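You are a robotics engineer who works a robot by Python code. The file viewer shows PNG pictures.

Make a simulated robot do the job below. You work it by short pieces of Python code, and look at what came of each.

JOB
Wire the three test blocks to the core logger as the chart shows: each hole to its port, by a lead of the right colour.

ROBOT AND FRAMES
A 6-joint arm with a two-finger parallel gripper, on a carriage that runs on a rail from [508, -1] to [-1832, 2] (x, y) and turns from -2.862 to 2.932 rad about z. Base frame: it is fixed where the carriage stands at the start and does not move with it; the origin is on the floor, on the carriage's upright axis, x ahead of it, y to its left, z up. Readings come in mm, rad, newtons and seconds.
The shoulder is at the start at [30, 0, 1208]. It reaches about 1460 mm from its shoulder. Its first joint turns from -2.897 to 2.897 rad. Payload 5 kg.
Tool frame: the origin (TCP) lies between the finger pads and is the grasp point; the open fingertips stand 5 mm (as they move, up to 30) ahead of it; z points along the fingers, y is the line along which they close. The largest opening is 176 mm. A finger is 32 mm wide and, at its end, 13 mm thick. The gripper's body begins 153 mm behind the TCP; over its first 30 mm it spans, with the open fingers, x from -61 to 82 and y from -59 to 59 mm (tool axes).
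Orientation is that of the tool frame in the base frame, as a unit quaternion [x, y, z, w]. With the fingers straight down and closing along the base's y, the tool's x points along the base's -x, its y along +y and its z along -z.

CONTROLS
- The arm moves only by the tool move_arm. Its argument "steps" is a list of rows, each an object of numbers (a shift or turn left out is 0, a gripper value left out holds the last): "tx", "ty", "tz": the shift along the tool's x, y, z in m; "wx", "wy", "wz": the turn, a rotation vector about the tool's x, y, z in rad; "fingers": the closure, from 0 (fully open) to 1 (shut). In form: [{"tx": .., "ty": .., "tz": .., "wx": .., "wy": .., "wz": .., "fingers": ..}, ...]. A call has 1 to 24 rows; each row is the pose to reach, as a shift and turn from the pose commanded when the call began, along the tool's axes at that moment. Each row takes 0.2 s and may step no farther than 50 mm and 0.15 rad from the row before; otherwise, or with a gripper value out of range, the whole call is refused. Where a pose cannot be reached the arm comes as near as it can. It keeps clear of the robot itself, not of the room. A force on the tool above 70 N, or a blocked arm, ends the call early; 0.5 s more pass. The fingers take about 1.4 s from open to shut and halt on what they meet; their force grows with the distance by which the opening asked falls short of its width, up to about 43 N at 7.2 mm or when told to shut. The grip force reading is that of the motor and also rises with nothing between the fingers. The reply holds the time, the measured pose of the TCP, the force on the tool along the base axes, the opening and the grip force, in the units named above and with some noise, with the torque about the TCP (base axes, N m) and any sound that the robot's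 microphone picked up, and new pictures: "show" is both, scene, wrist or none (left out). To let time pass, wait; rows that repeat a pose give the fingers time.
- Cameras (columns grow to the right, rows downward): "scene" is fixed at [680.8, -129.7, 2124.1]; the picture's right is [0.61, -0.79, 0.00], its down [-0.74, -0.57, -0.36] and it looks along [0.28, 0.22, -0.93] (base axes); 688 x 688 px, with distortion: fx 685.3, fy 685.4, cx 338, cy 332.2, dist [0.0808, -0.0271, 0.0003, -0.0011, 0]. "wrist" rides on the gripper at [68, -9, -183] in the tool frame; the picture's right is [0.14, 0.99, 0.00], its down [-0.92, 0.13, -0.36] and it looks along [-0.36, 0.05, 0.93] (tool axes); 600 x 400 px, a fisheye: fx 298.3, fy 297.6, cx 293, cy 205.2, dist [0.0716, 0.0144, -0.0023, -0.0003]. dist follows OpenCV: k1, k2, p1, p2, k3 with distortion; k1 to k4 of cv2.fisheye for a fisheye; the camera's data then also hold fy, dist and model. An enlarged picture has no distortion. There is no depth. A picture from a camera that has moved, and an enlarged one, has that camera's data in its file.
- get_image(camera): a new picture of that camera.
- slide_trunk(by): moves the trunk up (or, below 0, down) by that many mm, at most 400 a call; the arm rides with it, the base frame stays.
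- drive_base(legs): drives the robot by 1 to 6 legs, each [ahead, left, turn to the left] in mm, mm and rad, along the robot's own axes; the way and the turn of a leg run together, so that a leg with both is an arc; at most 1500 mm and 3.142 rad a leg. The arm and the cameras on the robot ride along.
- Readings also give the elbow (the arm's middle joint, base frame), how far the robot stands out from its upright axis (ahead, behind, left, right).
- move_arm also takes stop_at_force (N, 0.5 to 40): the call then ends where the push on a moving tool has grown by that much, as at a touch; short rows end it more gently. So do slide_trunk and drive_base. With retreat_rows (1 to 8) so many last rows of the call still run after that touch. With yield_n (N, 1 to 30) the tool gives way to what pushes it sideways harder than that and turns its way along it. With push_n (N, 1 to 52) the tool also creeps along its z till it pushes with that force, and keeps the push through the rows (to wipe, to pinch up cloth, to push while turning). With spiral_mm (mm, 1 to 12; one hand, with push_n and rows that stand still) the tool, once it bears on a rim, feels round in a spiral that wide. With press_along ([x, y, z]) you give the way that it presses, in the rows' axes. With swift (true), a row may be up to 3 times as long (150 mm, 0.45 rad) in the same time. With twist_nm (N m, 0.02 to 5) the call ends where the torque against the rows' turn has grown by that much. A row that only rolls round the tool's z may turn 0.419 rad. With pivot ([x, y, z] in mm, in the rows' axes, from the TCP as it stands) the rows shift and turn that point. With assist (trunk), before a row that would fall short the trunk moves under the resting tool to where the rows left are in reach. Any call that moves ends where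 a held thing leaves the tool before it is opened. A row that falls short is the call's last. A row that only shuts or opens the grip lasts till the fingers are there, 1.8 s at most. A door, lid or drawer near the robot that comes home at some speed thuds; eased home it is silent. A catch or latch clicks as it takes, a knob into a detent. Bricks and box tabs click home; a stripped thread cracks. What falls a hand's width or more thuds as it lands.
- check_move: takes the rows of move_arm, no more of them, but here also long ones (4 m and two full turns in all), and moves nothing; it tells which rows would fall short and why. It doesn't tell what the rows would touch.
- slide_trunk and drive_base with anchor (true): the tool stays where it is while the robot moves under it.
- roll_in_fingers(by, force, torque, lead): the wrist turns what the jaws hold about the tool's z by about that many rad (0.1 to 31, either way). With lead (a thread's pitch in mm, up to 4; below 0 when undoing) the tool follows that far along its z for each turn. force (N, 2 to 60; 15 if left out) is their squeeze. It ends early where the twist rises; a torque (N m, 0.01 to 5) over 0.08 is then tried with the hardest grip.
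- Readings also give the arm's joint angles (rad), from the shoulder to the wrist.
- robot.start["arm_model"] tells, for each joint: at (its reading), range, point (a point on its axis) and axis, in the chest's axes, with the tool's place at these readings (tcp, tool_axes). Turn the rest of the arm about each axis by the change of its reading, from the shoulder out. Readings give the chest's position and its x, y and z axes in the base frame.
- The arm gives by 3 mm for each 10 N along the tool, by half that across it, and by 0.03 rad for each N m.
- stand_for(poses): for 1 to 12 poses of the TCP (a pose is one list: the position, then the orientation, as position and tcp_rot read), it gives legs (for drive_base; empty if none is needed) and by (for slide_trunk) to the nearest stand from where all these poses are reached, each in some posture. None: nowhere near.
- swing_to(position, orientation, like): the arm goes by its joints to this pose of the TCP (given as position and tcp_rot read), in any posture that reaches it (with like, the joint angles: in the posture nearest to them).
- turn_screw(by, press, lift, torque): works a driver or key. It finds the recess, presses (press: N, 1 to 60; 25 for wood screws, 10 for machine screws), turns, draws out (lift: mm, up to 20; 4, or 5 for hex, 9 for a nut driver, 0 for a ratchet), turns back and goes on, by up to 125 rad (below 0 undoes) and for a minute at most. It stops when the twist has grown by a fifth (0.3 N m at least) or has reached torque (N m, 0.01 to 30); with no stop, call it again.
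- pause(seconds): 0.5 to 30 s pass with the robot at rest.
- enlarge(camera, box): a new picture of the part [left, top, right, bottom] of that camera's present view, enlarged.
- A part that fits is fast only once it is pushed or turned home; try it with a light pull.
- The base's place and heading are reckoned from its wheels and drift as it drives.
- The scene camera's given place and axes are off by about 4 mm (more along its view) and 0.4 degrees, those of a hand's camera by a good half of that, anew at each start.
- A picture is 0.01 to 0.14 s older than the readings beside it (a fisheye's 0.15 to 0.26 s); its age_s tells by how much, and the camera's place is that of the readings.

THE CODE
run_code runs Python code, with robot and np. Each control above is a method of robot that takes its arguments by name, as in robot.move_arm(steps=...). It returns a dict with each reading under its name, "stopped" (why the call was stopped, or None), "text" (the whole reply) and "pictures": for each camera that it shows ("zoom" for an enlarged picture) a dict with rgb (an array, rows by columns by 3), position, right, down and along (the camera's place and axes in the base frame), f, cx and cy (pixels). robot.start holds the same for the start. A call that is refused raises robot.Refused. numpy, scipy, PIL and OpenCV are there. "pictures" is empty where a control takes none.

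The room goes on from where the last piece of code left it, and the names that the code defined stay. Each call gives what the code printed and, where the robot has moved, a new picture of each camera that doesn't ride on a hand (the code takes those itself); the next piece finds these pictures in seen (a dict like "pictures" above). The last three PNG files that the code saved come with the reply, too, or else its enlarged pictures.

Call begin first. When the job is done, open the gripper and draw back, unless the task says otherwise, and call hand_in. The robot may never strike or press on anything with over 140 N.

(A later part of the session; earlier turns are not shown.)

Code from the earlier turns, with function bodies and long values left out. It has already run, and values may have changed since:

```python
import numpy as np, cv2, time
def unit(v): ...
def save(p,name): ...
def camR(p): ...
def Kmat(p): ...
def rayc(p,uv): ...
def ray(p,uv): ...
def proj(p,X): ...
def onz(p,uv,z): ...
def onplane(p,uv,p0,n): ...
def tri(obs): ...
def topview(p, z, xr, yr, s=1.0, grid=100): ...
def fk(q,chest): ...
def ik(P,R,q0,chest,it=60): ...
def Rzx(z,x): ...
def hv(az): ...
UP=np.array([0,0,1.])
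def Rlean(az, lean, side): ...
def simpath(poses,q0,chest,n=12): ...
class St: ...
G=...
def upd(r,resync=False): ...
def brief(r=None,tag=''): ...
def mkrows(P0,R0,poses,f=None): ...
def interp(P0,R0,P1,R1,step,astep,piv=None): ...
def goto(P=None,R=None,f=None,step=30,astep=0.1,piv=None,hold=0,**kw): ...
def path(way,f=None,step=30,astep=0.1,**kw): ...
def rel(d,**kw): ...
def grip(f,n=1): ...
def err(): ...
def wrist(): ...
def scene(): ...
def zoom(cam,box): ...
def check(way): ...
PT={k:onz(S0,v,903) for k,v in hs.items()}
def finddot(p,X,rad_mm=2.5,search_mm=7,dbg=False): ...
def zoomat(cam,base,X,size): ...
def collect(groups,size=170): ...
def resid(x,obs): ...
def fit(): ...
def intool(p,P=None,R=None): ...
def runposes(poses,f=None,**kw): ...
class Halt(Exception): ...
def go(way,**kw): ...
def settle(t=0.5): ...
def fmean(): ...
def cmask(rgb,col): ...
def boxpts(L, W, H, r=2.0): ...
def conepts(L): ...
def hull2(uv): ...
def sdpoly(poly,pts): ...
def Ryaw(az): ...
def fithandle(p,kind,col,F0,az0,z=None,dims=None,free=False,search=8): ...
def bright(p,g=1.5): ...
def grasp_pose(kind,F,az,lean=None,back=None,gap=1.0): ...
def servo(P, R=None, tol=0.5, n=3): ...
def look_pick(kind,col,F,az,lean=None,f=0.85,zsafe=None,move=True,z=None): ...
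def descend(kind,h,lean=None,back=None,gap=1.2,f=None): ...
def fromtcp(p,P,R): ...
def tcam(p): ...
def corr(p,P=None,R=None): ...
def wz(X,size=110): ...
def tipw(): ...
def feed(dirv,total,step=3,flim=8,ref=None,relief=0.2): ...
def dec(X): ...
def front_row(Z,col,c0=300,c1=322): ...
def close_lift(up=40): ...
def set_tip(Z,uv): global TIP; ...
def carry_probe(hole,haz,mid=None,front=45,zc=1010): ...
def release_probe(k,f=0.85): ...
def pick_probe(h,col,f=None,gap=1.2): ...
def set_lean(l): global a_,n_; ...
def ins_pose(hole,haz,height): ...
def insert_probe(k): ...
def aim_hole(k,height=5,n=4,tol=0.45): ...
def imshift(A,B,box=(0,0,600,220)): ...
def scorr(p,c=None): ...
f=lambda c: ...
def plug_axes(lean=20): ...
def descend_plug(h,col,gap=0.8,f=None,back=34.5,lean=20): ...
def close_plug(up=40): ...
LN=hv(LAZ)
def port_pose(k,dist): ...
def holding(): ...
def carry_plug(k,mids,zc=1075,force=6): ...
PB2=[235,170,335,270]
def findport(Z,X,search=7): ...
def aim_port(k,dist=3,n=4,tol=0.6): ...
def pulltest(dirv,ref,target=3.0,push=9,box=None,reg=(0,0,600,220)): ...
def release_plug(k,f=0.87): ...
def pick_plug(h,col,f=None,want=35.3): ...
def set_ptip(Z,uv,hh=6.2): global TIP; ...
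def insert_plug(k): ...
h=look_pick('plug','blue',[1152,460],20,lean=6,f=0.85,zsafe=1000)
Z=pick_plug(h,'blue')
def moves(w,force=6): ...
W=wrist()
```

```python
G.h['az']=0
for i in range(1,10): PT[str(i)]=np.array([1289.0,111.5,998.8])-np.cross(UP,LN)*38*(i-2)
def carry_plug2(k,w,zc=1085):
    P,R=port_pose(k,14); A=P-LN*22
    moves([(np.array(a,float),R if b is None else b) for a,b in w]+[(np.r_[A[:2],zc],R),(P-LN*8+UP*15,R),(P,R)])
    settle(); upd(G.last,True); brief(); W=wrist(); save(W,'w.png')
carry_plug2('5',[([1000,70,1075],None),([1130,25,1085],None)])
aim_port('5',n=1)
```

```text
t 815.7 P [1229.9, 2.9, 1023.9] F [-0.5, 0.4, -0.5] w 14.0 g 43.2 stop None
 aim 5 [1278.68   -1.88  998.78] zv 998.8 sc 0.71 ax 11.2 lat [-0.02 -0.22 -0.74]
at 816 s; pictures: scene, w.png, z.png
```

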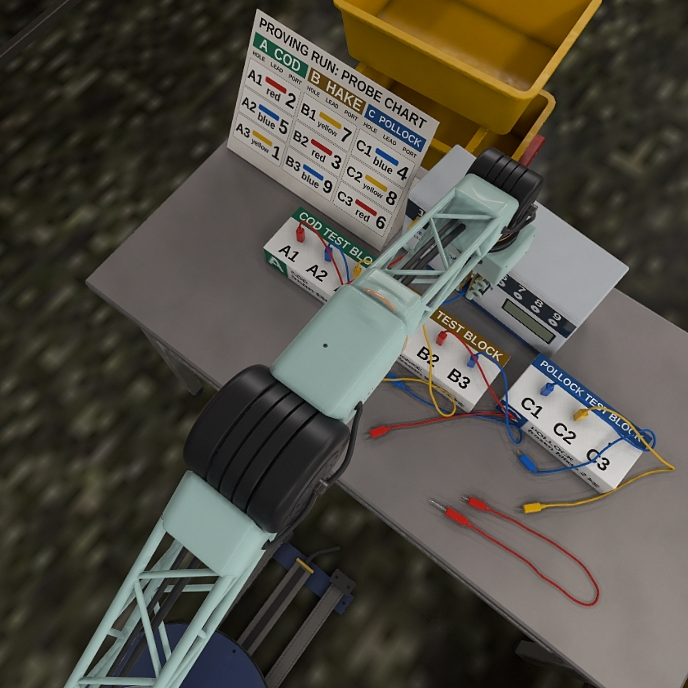

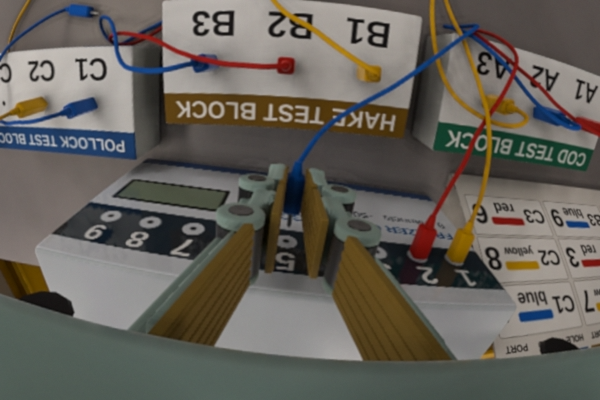

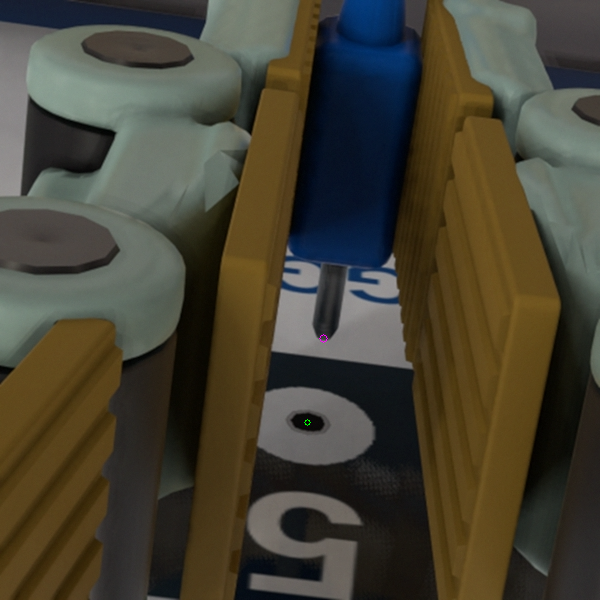

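```python
src='''
def insert_plug(k):
    aim_port(k,dist=4); G.ref=G.H.copy()
    r=feed(LN,10.5,step=2.1,flim=7,ref=G.ref,relief=0.15)
    d=(tipw()-G.ref)@LN
    if d<3.2:
        save(bright(zoom('wrist',PB2)),'z2.png'); raise Halt('not in')
    r=feed(LN,18,step=1.3,flim=12,ref=G.ref,relief=0.15)
    save(bright(zoom('wrist',PB2)),'z2.png')
'''
open('lib.py','a').write(src); exec(src)
insert_plug('5')
```

```text
aim 5 [1278.68   -1.89  998.78] zv 998.8 sc 0.72 ax 10.2 lat [-0.02 -0.24 -0.74]
 aim 5 [1278.69   -1.8   997.87] zv 996.5 sc 0.67 ax 4.1 lat [ 0.01  0.09 -1.06]
 aim 5 [1278.64   -2.31  999.2 ] zv 999.8 sc 0.63 ax -1.9 lat [-0.07 -0.74  1.55]
 aim 5 [1278.68   -1.86  998.95] zv 999.2 sc 0.65 ax -1.0 lat [0.   0.01 0.59]
  depth -1.9 off [-0.04 -0.41 -0.99] F [-0.38  0.16  0.31]
  depth -0.3 off [-0.01 -0.16 -0.49] F [ 0.14  0.11 -0.07]
  depth 2.3 off [-0.06 -0.63 -0.52] F [-1.5   0.53  1.58]
  depth 3.6 off [0.06 0.69 0.41] F [-2.6   0.85  1.44]
  depth 6.4 off [ 0.04  0.43 -0.09] F [-2.13  0.82  0.02]
  depth 7.5 off [-0.05 -0.59 -0.79] F [-3.26  0.86  1.83]
  depth 8.8 off [0.02 0.22 0.84] F [-5.58 -0.52 -0.3 ]
  depth 9.3 off [0.01 0.13 0.77] F [-7.06  2.01 -0.25]
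  depth 9.1 off [-0.01 -0.1  -0.03] F [-7.32  0.66 -0.33]
  depth 9.6 off [-0.01 -0.09  0.  ] F [-9.78  1.26 -0.58]
   >> ['heard: snap']
  depth 12.3 off [-0.05 -0.52  0.47] F [-7.07 -0.08 -1.18]
  depth 13.0 off [0.1  1.15 0.67] F [-7.46 -0.05 -0.06]
  depth 13.1 off [0.11 1.19 0.6 ] F [-13.46  -0.39   0.26]
at 834 s; pictures: scene, z.png, z2.png
```

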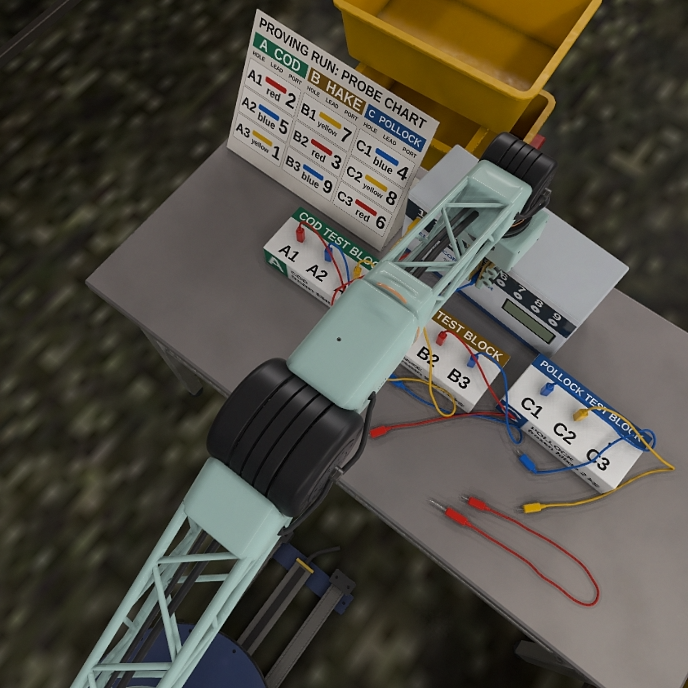

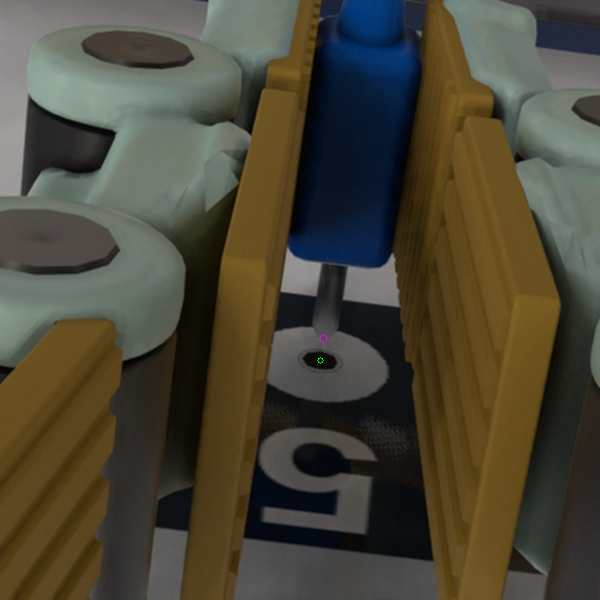

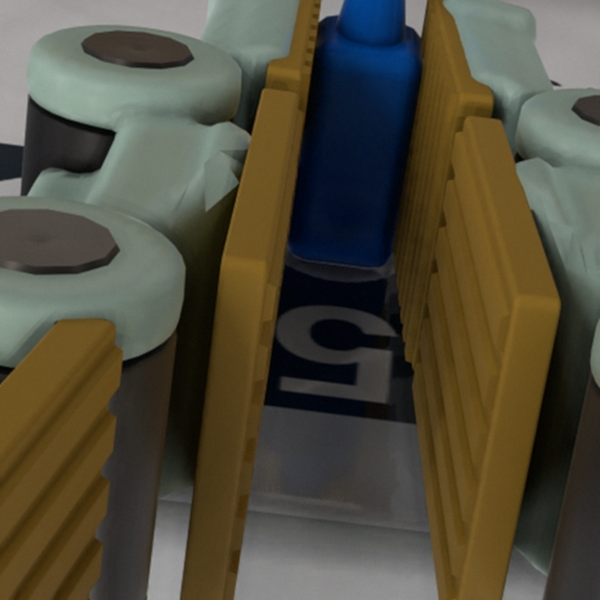

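```python
release_plug('5',f=0.87)
go([(G.P+UP*30,None),([900,420,1150],Rlean(60,0,-1))])
def survey():
    Zb_=scorr(zoom('scene',[300,220,680,600]))
    save(bright(topview(Zb_,857,(840,1420),(-480,250),1.4,50),1.2),'z.png')
survey()
```

```text
pull depth 13.1->13.1 F [ 4.08 -0.44 -1.02] picture shift px (0, 3, 0.95)
  pushed [-9.29  0.57 -0.27] (0, 0, 0.99)
  rest depth 13.1 F [-1.91  0.3  -0.88]
 t 840.5 P [1257.0, 1.6, 1024.1] F [0.8, 0.4, 0.5] w 22.6 g 0.0 stop None
at 850 s; pictures: scene, z2.png, w.png, z.png
```

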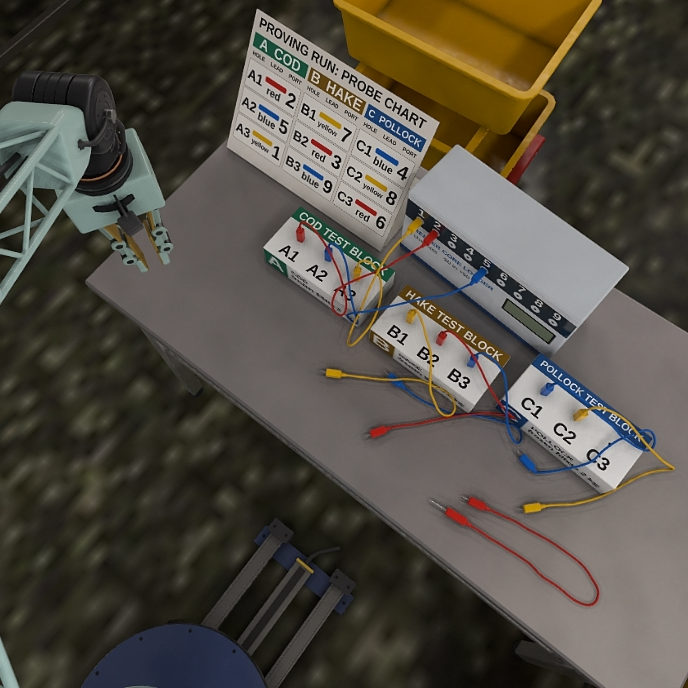

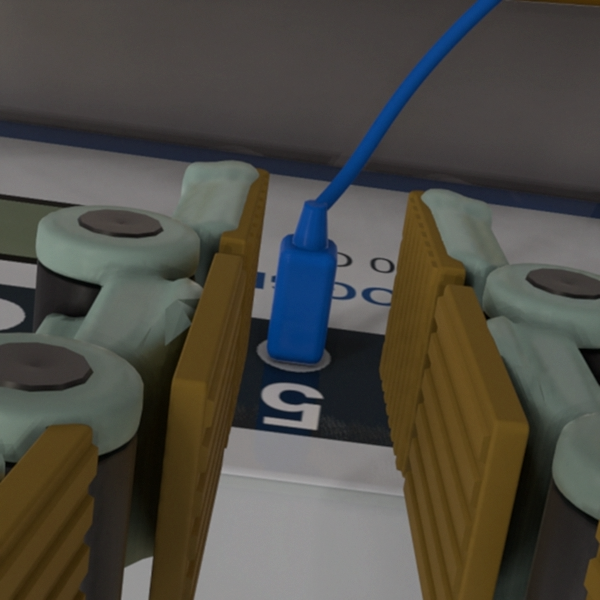

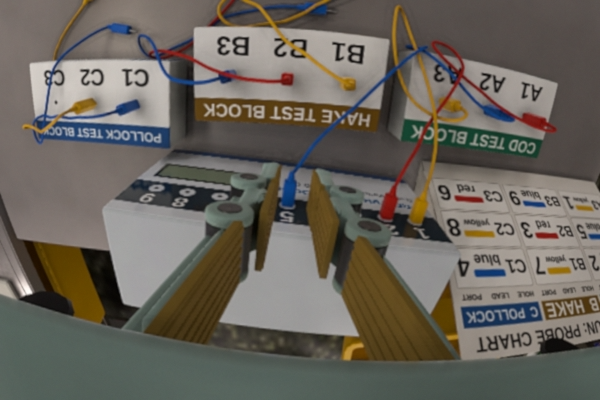

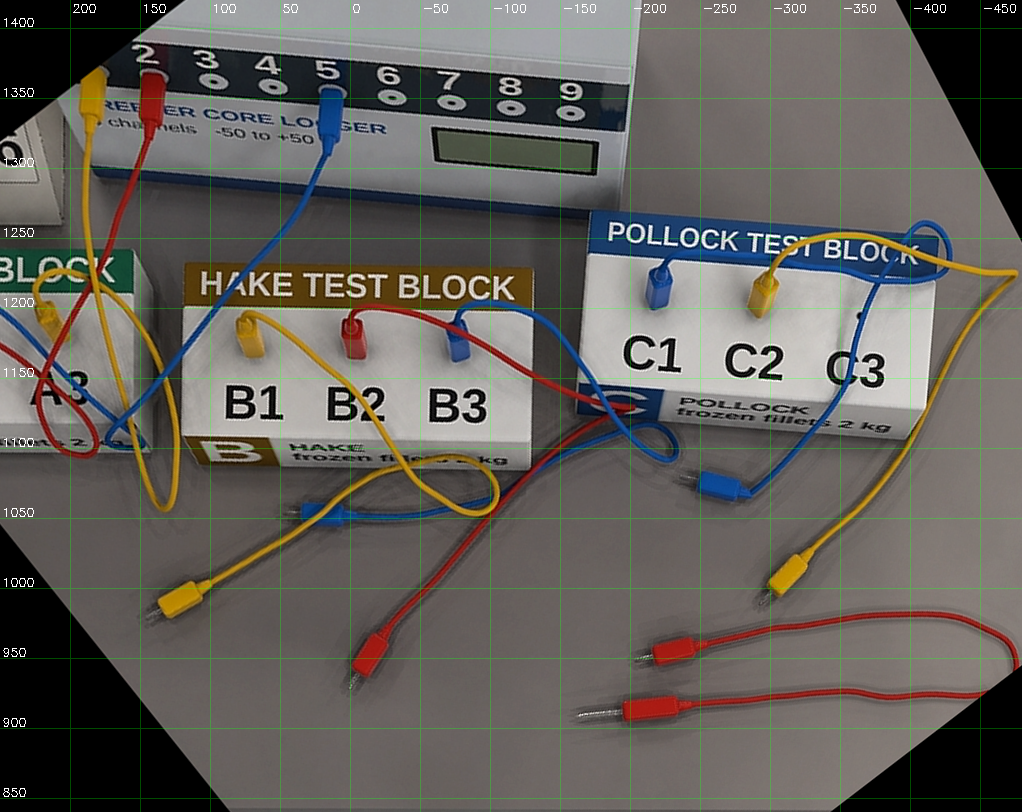

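```python
h=look_pick('plug','yellow',[984,135],120,lean=6,f=0.85,zsafe=1100)
Z=pick_plug(h,'yellow')
```

```text
fit [984.04 136.06 856.5 ] 119.4 fill 0.976
at grasp, residual [-0.92 -0.2  -0.49] F [0.6, 0.8, 0.4]
front row 383 back 34.0
   >> ["stopped in row 2: the force on the tool changed by as much as was asked; the commanded pose now lies on the row's line, as far along as the tool got"]
STOPPED: stopped in row 2: the force on the tool changed by as much as was asked; the commanded pose now lies on the row's line, as far along as the tool got
touch z 880.6
closed t 863.7 P [996.1, 116.5, 880.6] F [-0.8, -0.2, 0.2] w 14.1 g 41.9 stop None
lifted t 864.8 P [995.5, 117.9, 906.5] F [-0.1, 0.4, -0.3] w 14.1 g 42.0 stop None
front row 395 (first good one: 392)
at 865 s; pictures: scene, w.png, z.png
```

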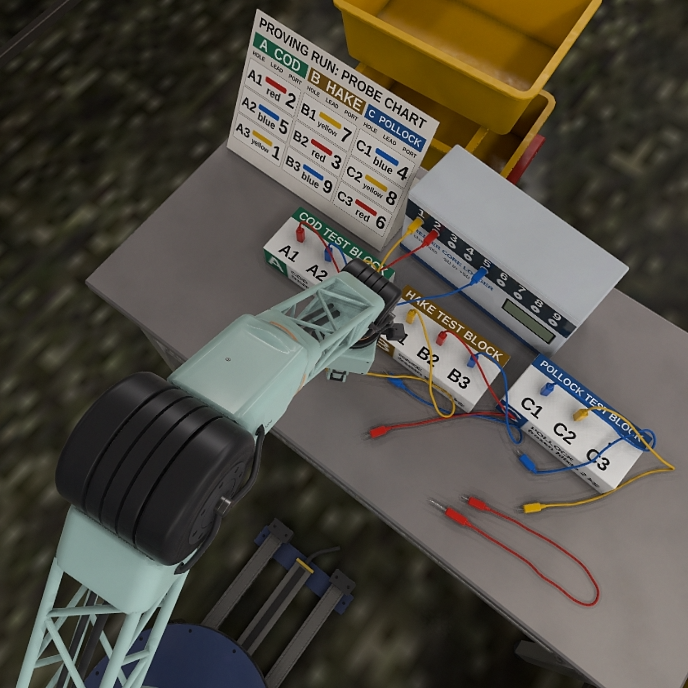

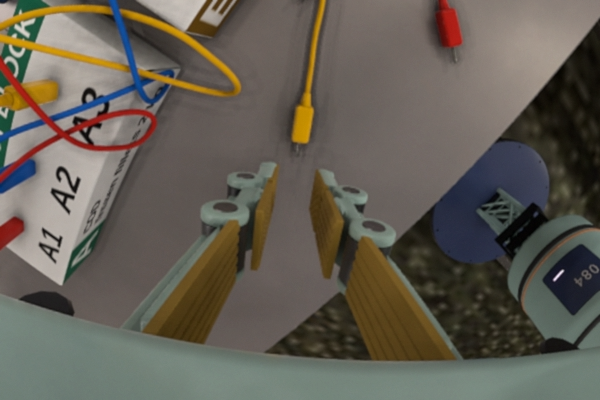

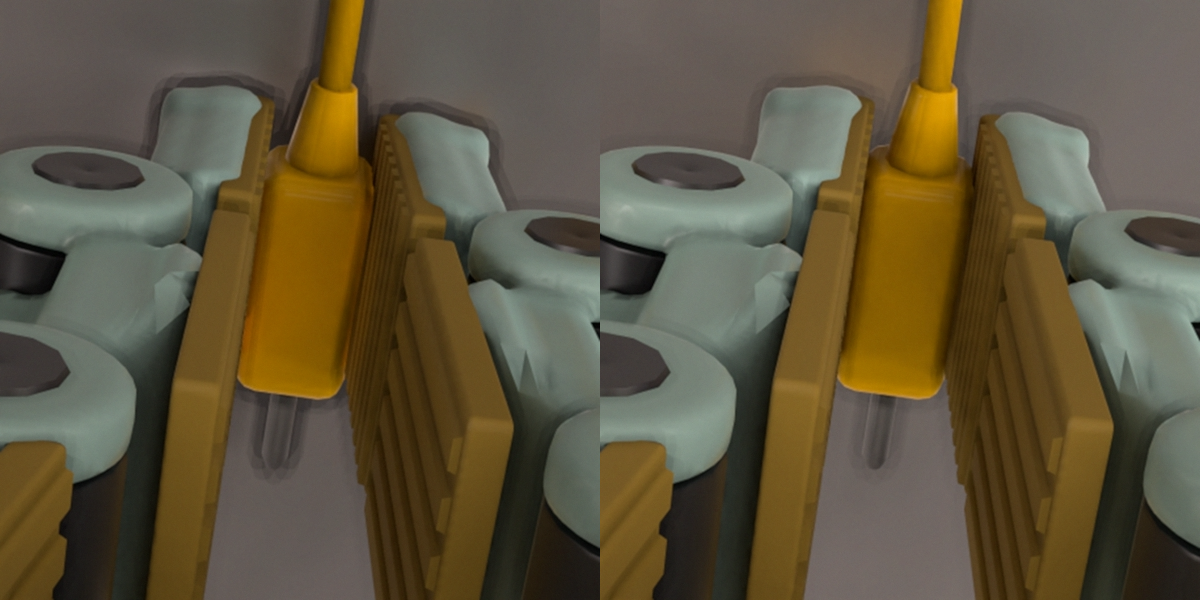

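```python
set_ptip(Z,(274,466))
carry_plug2('7',[([960,100,980],Rlean(100,6,-1)),([950,10,1060],Rlean(55,6,-1)),([1030,-70,1090],Rlean(10,6,-1)),([1130,-75,1090],None)])
aim_port('7',n=1)
```

```text
TIP [-33.26  -0.15  27.94] 48.88411390931874 6.2
 t 891.4 P [1221.4, -72.8, 1023.3] F [0.5, 0.4, 0.7] w 14.1 g 42.7 stop None
 aim 7 [1271.74  -78.15  998.74] zv 998.7 sc 0.71 ax 11.7 lat [-0.06 -0.65 -0.15]
at 892 s; pictures: scene, w.png, z.png
```

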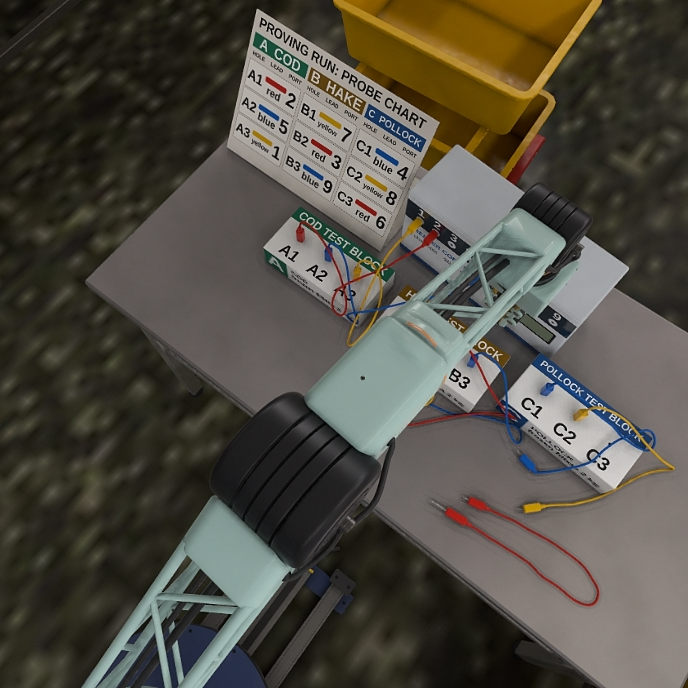

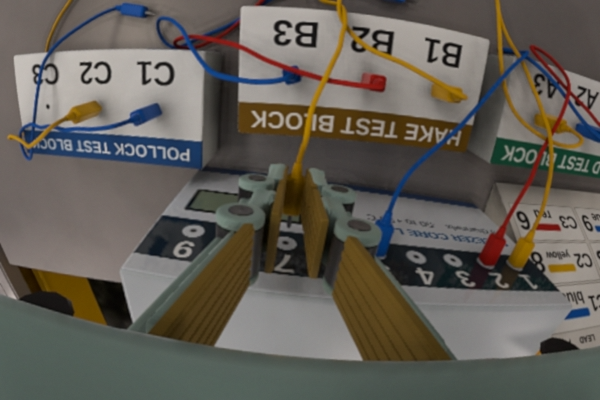

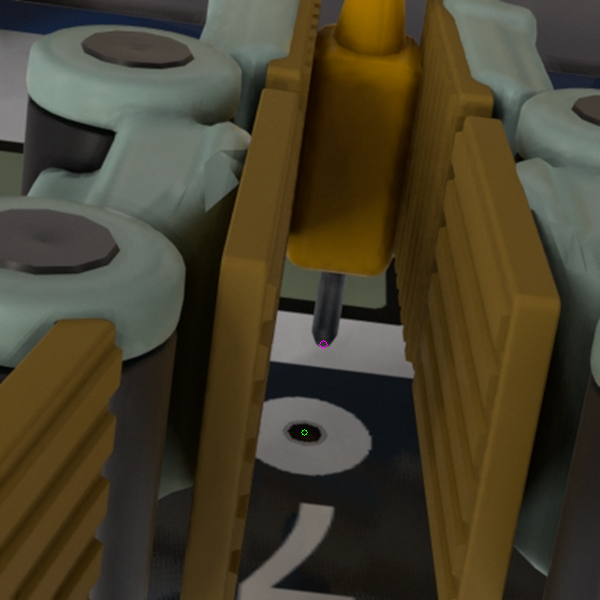

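```python
insert_plug('7')
```

```text
aim 7 [1271.74  -78.13  998.75] zv 998.7 sc 0.71 ax 10.7 lat [-0.06 -0.63 -0.14]
 aim 7 [1271.71  -78.47  999.84] zv 1001.4 sc 0.67 ax -0.8 lat [-0.12 -1.29  0.75]
 aim 7 [1271.87  -76.71  998.28] zv 997.5 sc 0.68 ax 2.9 lat [ 0.02  0.21 -0.61]
 aim 7 [1271.84  -77.08  998.63] zv 998.4 sc 0.62 ax -0.4 lat [0.03 0.28 0.03]
  depth -1.6 off [-0.04 -0.41  0.67] F [-0.17 -0.06  0.01]
  depth 1.6 off [0.01 0.09 1.17] F [-0.31  0.54  0.14]
  depth 2.7 off [-0.1  -1.06  0.66] F [-1.46  2.04  0.59]
  depth 3.7 off [-0.09 -1.03  0.54] F [-1.72  1.8   1.39]
  depth 5.8 off [-0.   -0.04 -0.46] F [-1.62  1.54  1.68]
  depth 6.8 off [0.01 0.15 1.89] F [-2.7   1.16  0.78]
  depth 7.0 off [-0.01 -0.13  1.92] F [-4.02  0.67  0.94]
  depth 7.8 off [-0.02 -0.21  0.92] F [-6.05  0.9   1.29]
  depth 8.2 off [-0.02 -0.17  0.92] F [-7.36  1.58  1.43]
  depth 11.2 off [-0.05 -0.5   1.22] F [-7.12  1.58  1.57]
   >> ['heard: snap']
  depth 12.3 off [-0.15 -1.6   0.95] F [-6.55  1.05 -0.24]
  depth 13.3 off [-0.   -0.01 -0.08] F [-7.53  1.53  0.27]
  depth 13.4 off [ 0.    0.05 -0.15] F [-9.6   1.46 -0.56]
  depth 13.3 off [-0.   -0.02 -0.27] F [-13.86   2.27  -0.22]
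at 911 s; pictures: scene, z.png, z2.png
```

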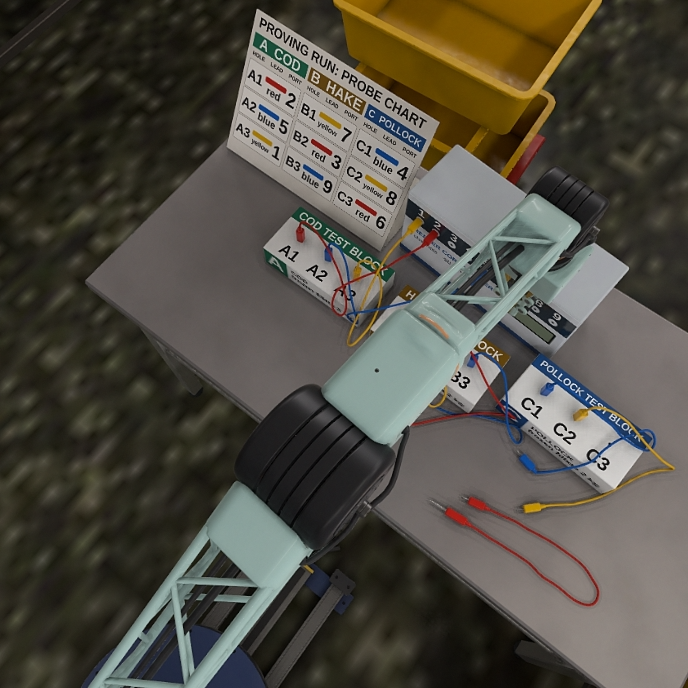

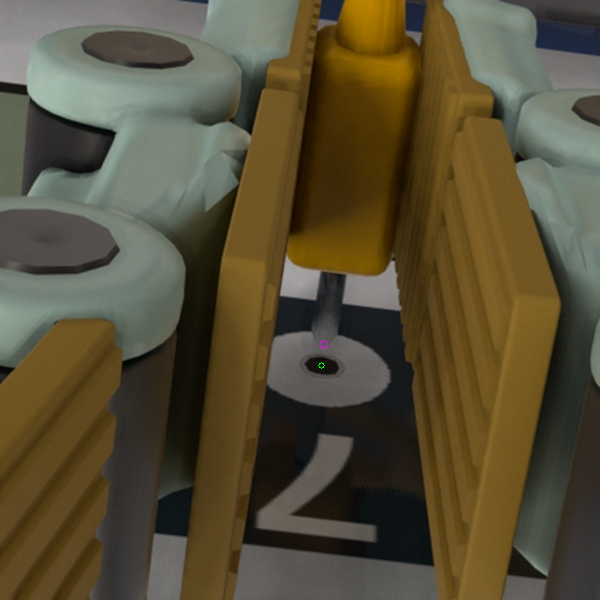

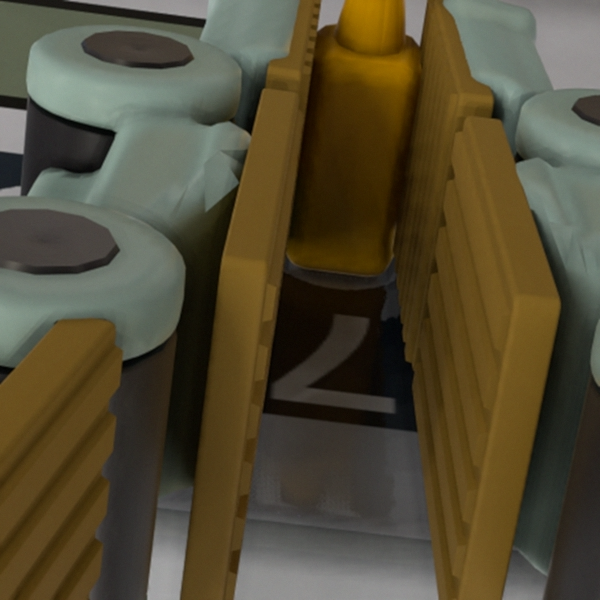

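```python
release_plug('7',f=0.87)
go([(G.P+UP*30,None),([1000,0,1130],Rlean(0,0,-1))]); settle()
Z,W=wz([1080,-60,900],220); save(bright(Z,1.3),'z2.png')
go([([900,350,1150],Rlean(60,0,-1))])
survey()
```

```text
pull depth 13.3->13.2 F [ 4.71 -1.23 -1.71] picture shift px (-1, 4, 0.93)
  pushed [-9.66  0.85 -0.29] (-1, 1, 0.98)
  rest depth 13.2 F [-3.47 -1.3  -2.8 ]
 t 919.0 P [1249.4, -75.0, 1023.1] F [0.3, -0.1, 0.8] w 22.7 g 0.0 stop None
at 930 s; pictures: scene, w.png, z2.png, z.png
```

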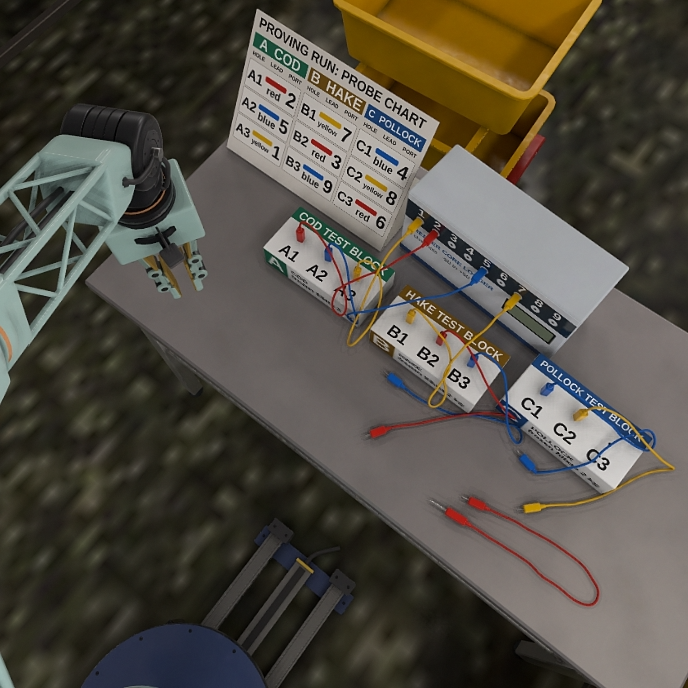

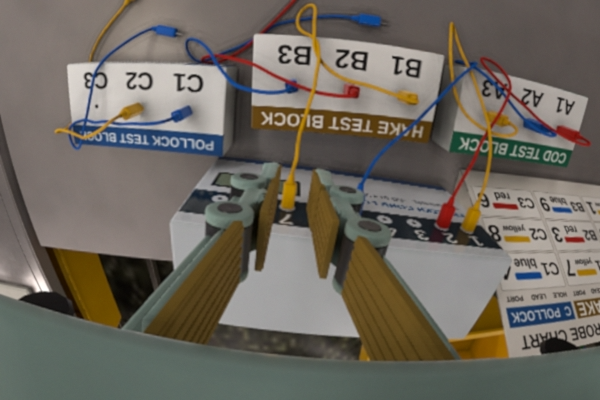

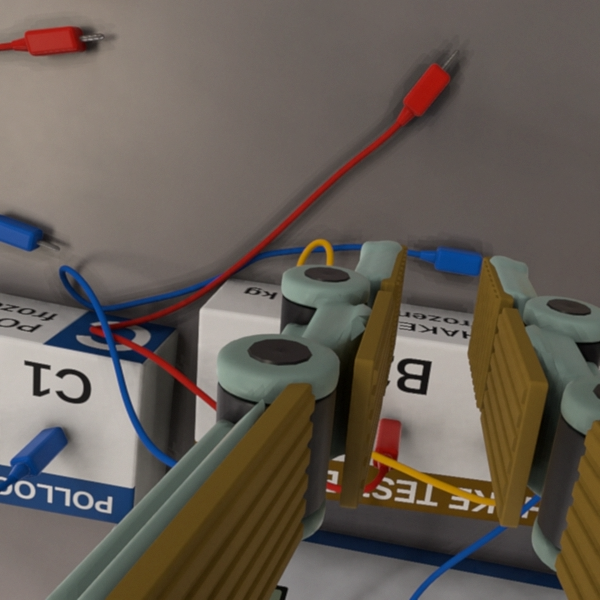

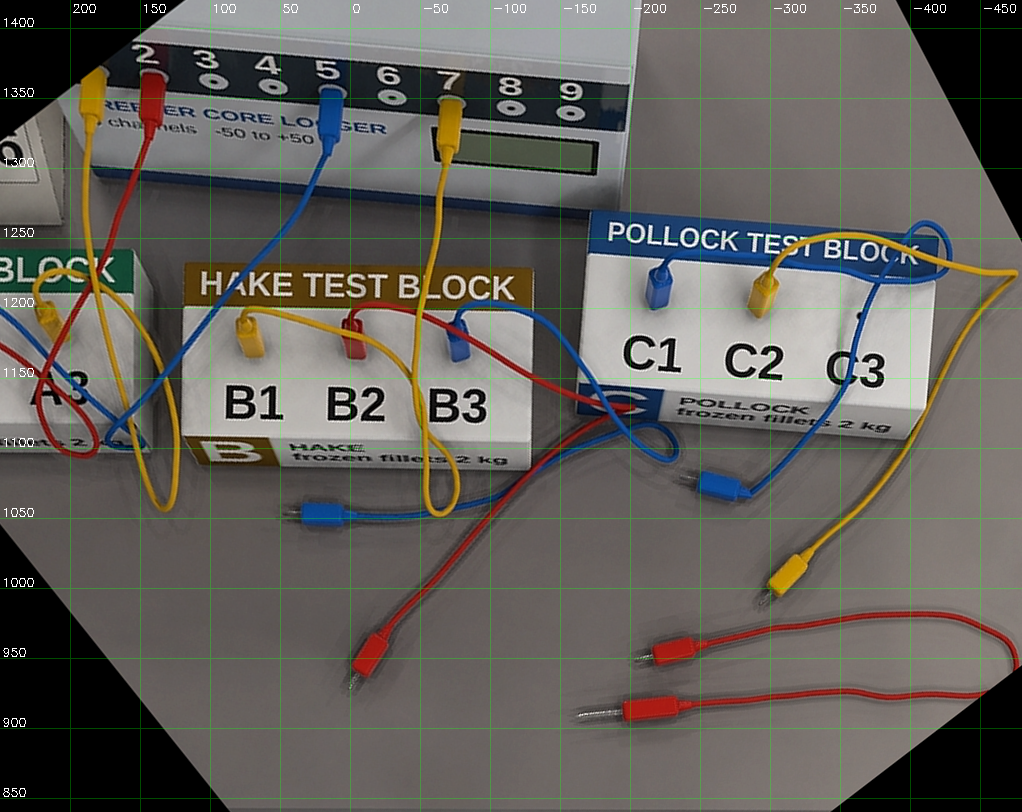

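```python
q=tcam(dict(f=694.1,cx=280.8,cy=287.1))
for nm,uv in [('k1 R out',(456,275)),('k2 R out',(526,372)),('k1 L out',(128,225)),('k2 L out',(64,300)),('k1 R c',(416,251)),('k2 R c',(471,337))]:
    print(nm,onplane(q,uv,np.array([15,0,0.]),[1,0,0]))
go([([1010,70,1100],Rlean(88,6,-1)),([1030,70,960],Rlean(88,6,-1))],f=0.89); settle()
Z,W=wz([1065,20,865],170); h=fithandle(Z,'plug','blue',[1053,34],88,search=12); print(h['F'],h['az'],h['fill']); save(h['im'],'z2.png')
save(bright(topview(Z,850,(1000,1130),(-60,100),4,10),1.5),'z.png')
```

```text
k1 R out [ 15.    40.71 -22.74]
k2 R out [ 15.    41.63 -73.16]
k1 L out [ 15.   -41.85 -17.44]
k2 L out [ 15.   -43.24 -67.33]
k1 R c [15.   33.51 -6.72]
k2 R c [ 15.    34.75 -60.4 ]
[1052.49   34.53  856.5 ] 87.8328690773072 0.9591836734693877
at 934 s; pictures: scene, z2.png, z.png
```

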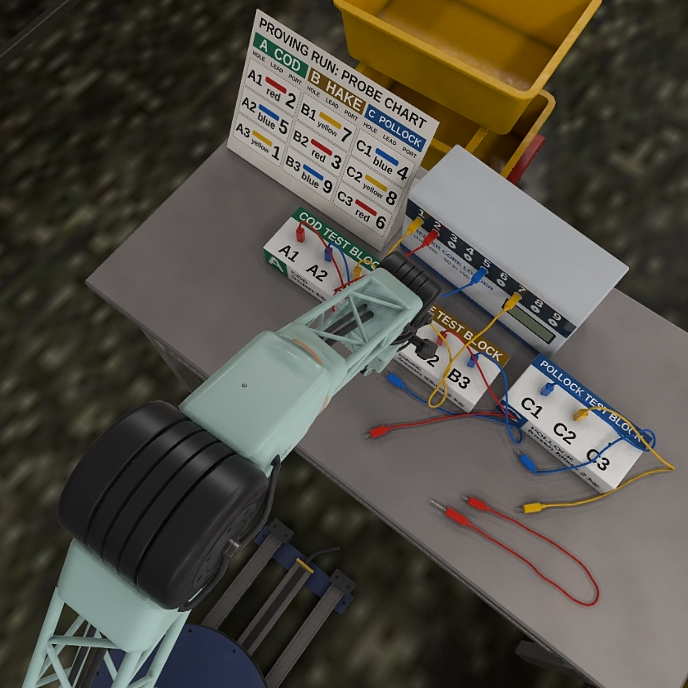

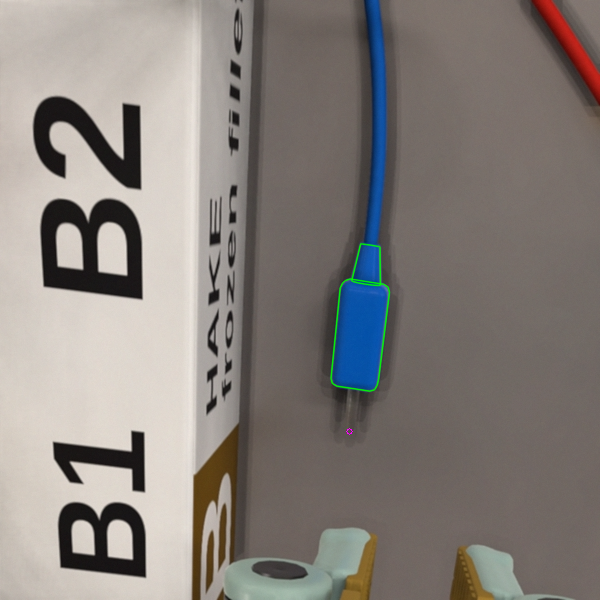

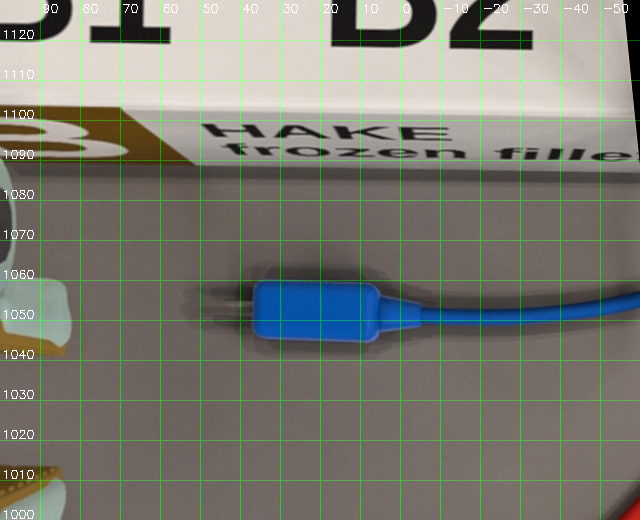

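```python
R=Rlean(0,0,-1)
go([([1030,50,985],R),([1050,21,930],R),([1050,21,902],R)],f=0.985,step=15)
r=goto(G.P-UP*16,step=1,stop_at_force=3); brief()
if r['stopped'] and G.Pm[2]>889:
    r=runposes([(G.P.copy(),G.R.copy())]*2+interp(G.P,G.R,G.P+[-45,0,0],G.R,4,0.1),push_n=3); brief()
go([(G.P+UP*45,None)],step=12)
settle(); Z,W=wz([1020,20,857],170); save(bright(Z,1.3),'z.png')
```

```text
>> ["stopped in row 13: the force on the tool changed by as much as was asked; the commanded pose now lies on the row's line, as far along as the tool got"]
STOPPED: stopped in row 13: the force on the tool changed by as much as was asked; the commanded pose now lies on the row's line, as far along as the tool got
 t 942.4 P [1050.9, 20.5, 889.9] F [-0.5, -0.6, 0.0] w 0.1 g 32.8 stop stopped in row 13: the force on the tool changed by as much as was asked; the commanded pose now lies on the row's line, as far along as the tool got
 t 945.7 P [1006.1, 21.3, 890.0] F [0.1, -0.2, -0.3] w 0.1 g 32.2 stop None
at 947 s; pictures: scene, z.png
```

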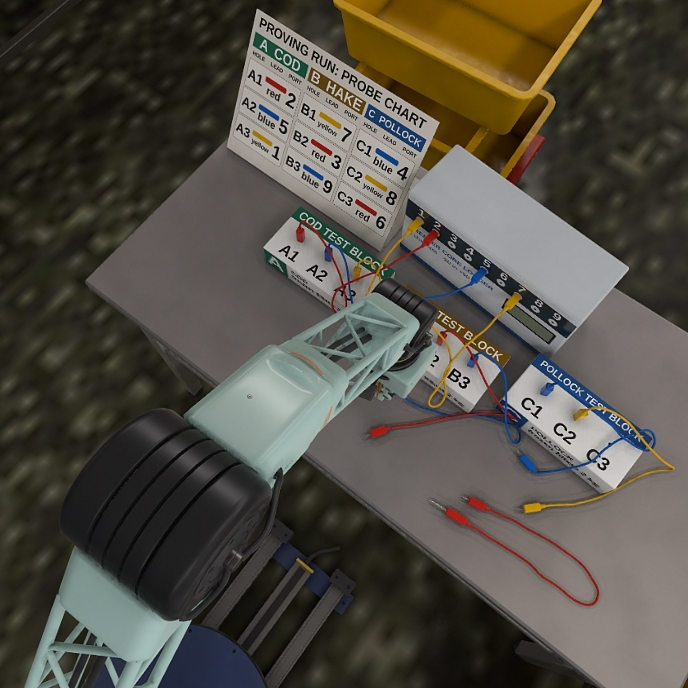

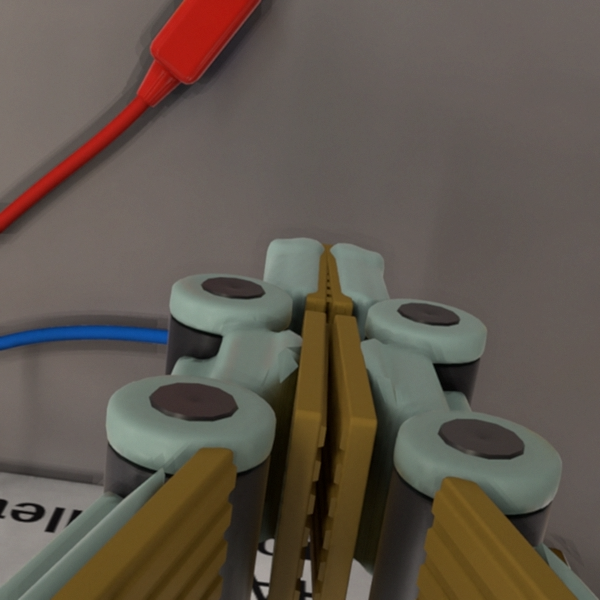

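```python
go([([1000,60,990],Rlean(45,3,-1)),([1010,70,950],Rlean(88,6,-1))],f=0.86); settle()
Z,W=wz([1030,20,857],170); save(bright(topview(Z,856,(960,1100),(-60,100),4,10),1.5),'z.png')
```

```text
at 951 s; pictures: scene, z.png
```

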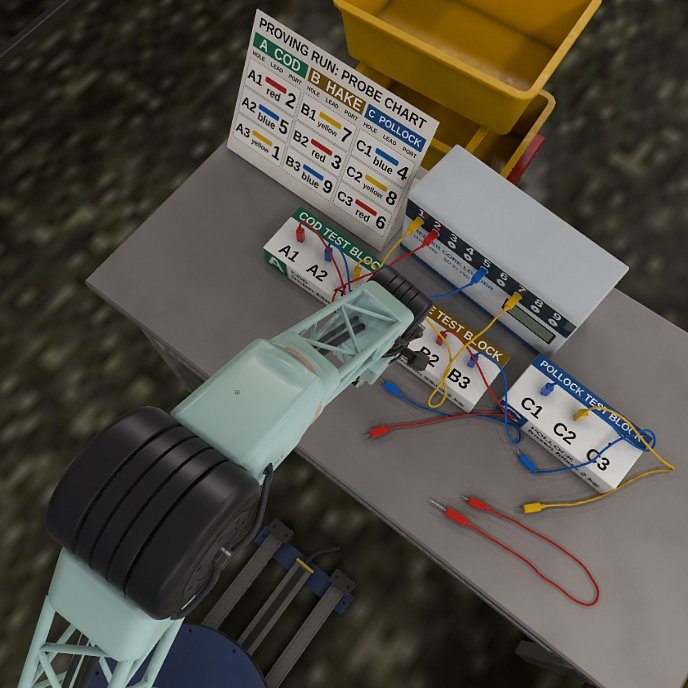

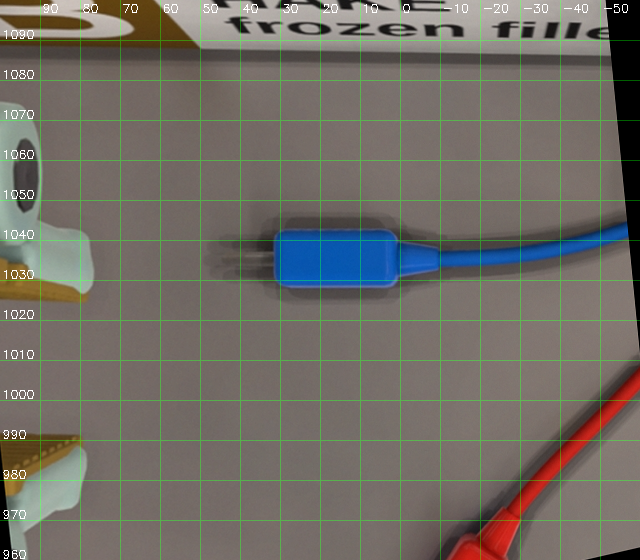

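```python
h=fithandle(Z,'plug','blue',[1035,31],90,search=12); print(h['F'],h['az'],h['fill'])
Z=pick_plug(h,'blue',f=0.87)
moves([([955,45,905],Rlean(115,6,-1))])
r=goto([955,45,876],step=1.5,stop_at_force=3); brief()
grip(0.85,2); go([(G.P+UP*50,None)],step=12)
h=look_pick('plug','red',[940,-7],148,lean=6,f=0.86); print(G.last['joint angles'])
```

```text
[1035.39   30.43  856.5 ] 89.92026590598734 0.9407725321888412
at grasp, residual [ 0.96  0.11 -1.29] F [-0.9, -0.6, -0.8]
front row 383 back 34.0
   >> ["stopped in row 8: the force on the tool changed by as much as was asked; the commanded pose now lies on the row's line, as far along as the tool got"]
STOPPED: stopped in row 8: the force on the tool changed by as much as was asked; the commanded pose now lies on the row's line, as far along as the tool got
touch z 879.5
closed t 961.6 P [1035.0, 7.9, 879.4] F [0.5, 0.5, 0.2] w 13.9 g 41.8 stop None
lifted t 962.6 P [1035.6, 6.9, 904.9] F [0.8, -0.4, -0.2] w 13.9 g 42.6 stop None
front row 401 (first good one: 392)
   >> ["stopped in row 19: the force on the tool changed by as much as was asked; the commanded pose now lies on the row's line, as far along as the tool got"]
STOPPED: stopped in row 19: the force on the tool changed by as much as was asked; the commanded pose now lies on the row's line, as far along as the tool got
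 t 971.5 P [956.1, 46.1, 881.3] F [0.5, 0.2, 0.1] w 13.9 g 42.3 stop stopped in row 19: the force on the tool changed by as much as was asked; the commanded pose now lies on the row's line, as far along as the tool got
fit [940.03  -5.61 856.5 ] 147.1 fill 0.995
[0.019, 0.593, 0.0, 1.894, 0.08, 0.75, -2.663]
at 976 s; pictures: scene, z.png, w.png
```

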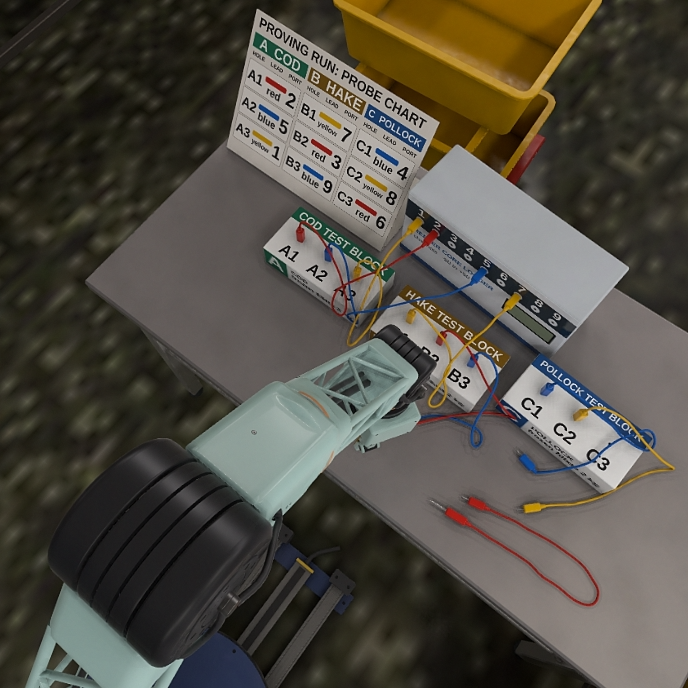

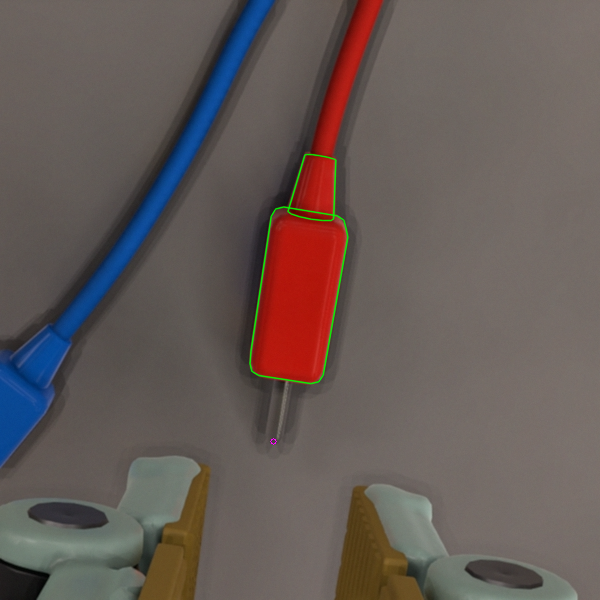

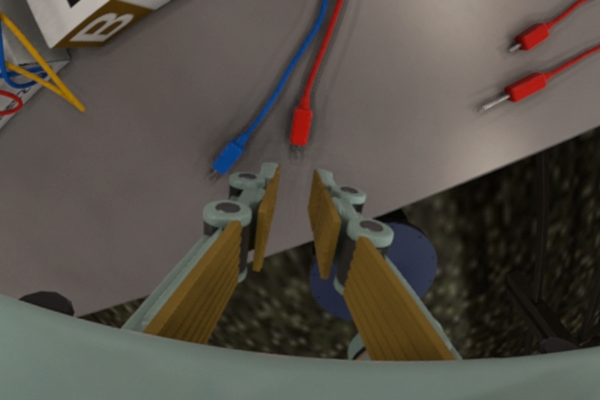

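```python
Z=pick_plug(h,'red',f=0.885)
```

```text
at grasp, residual [-0.56 -0.7   1.81] F [0.9, 1.5, 0.3]
front row 390 back 35.0
   >> ["stopped in row 6: the force on the tool changed by as much as was asked; the commanded pose now lies on the row's line, as far along as the tool got"]
STOPPED: stopped in row 6: the force on the tool changed by as much as was asked; the commanded pose now lies on the row's line, as far along as the tool got
touch z 879.6
closed t 985.2 P [957.0, -17.5, 879.8] F [0.3, -0.2, 1.0] w 13.9 g 42.9 stop None
lifted t 986.3 P [957.3, -18.2, 906.0] F [0.8, -0.1, -0.4] w 13.9 g 42.4 stop None
front row 397 (first good one: 392)
at 987 s; pictures: scene, z.png
```

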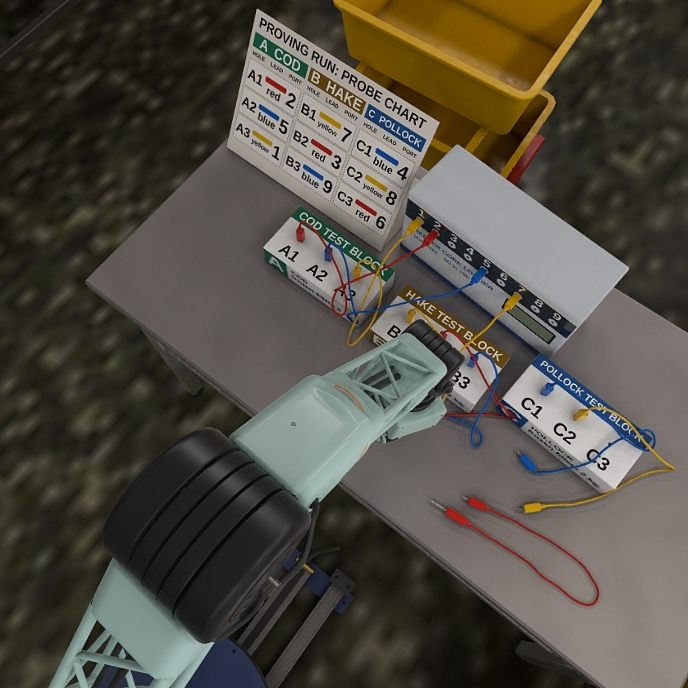

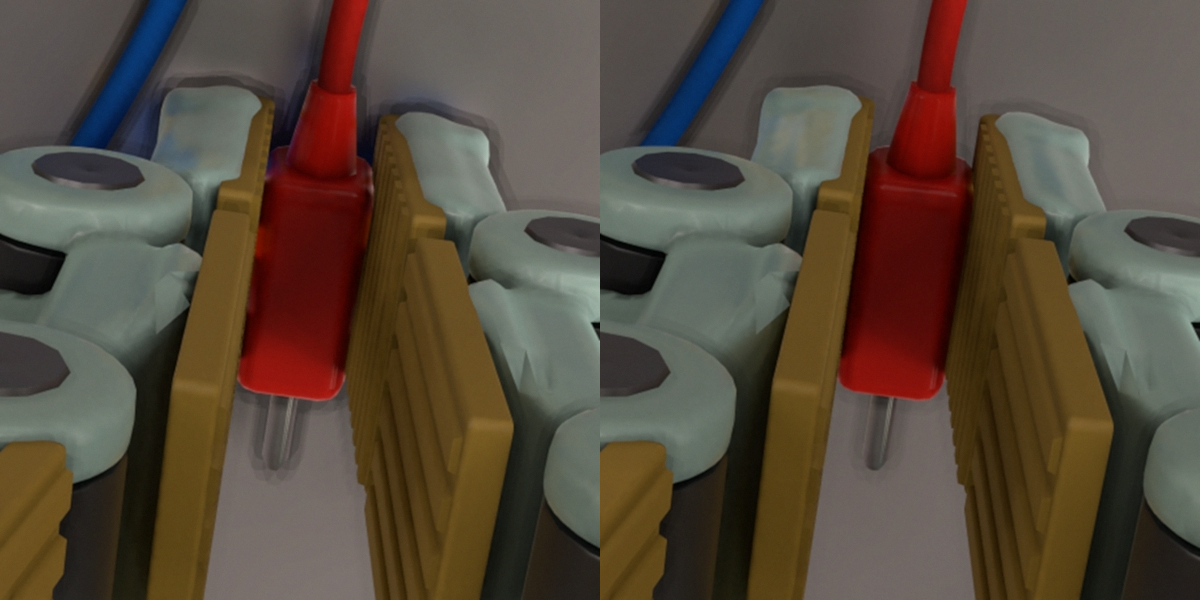

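```python
set_ptip(Z,(274,468))
moves([([940,20,950],Rlean(135,6,-1)),([930,130,990],Rlean(110,6,-1))])
settle(); W=wrist(); save(W,'w.png'); Zs=zoom('scene',[350,270,570,490]); save(bright(Zs,1.2),'s.png')
```

```text
TIP [-33.57  -0.11  27.98] 49.194373048534835 6.2
at 995 s; pictures: scene, w.png, s.png
```

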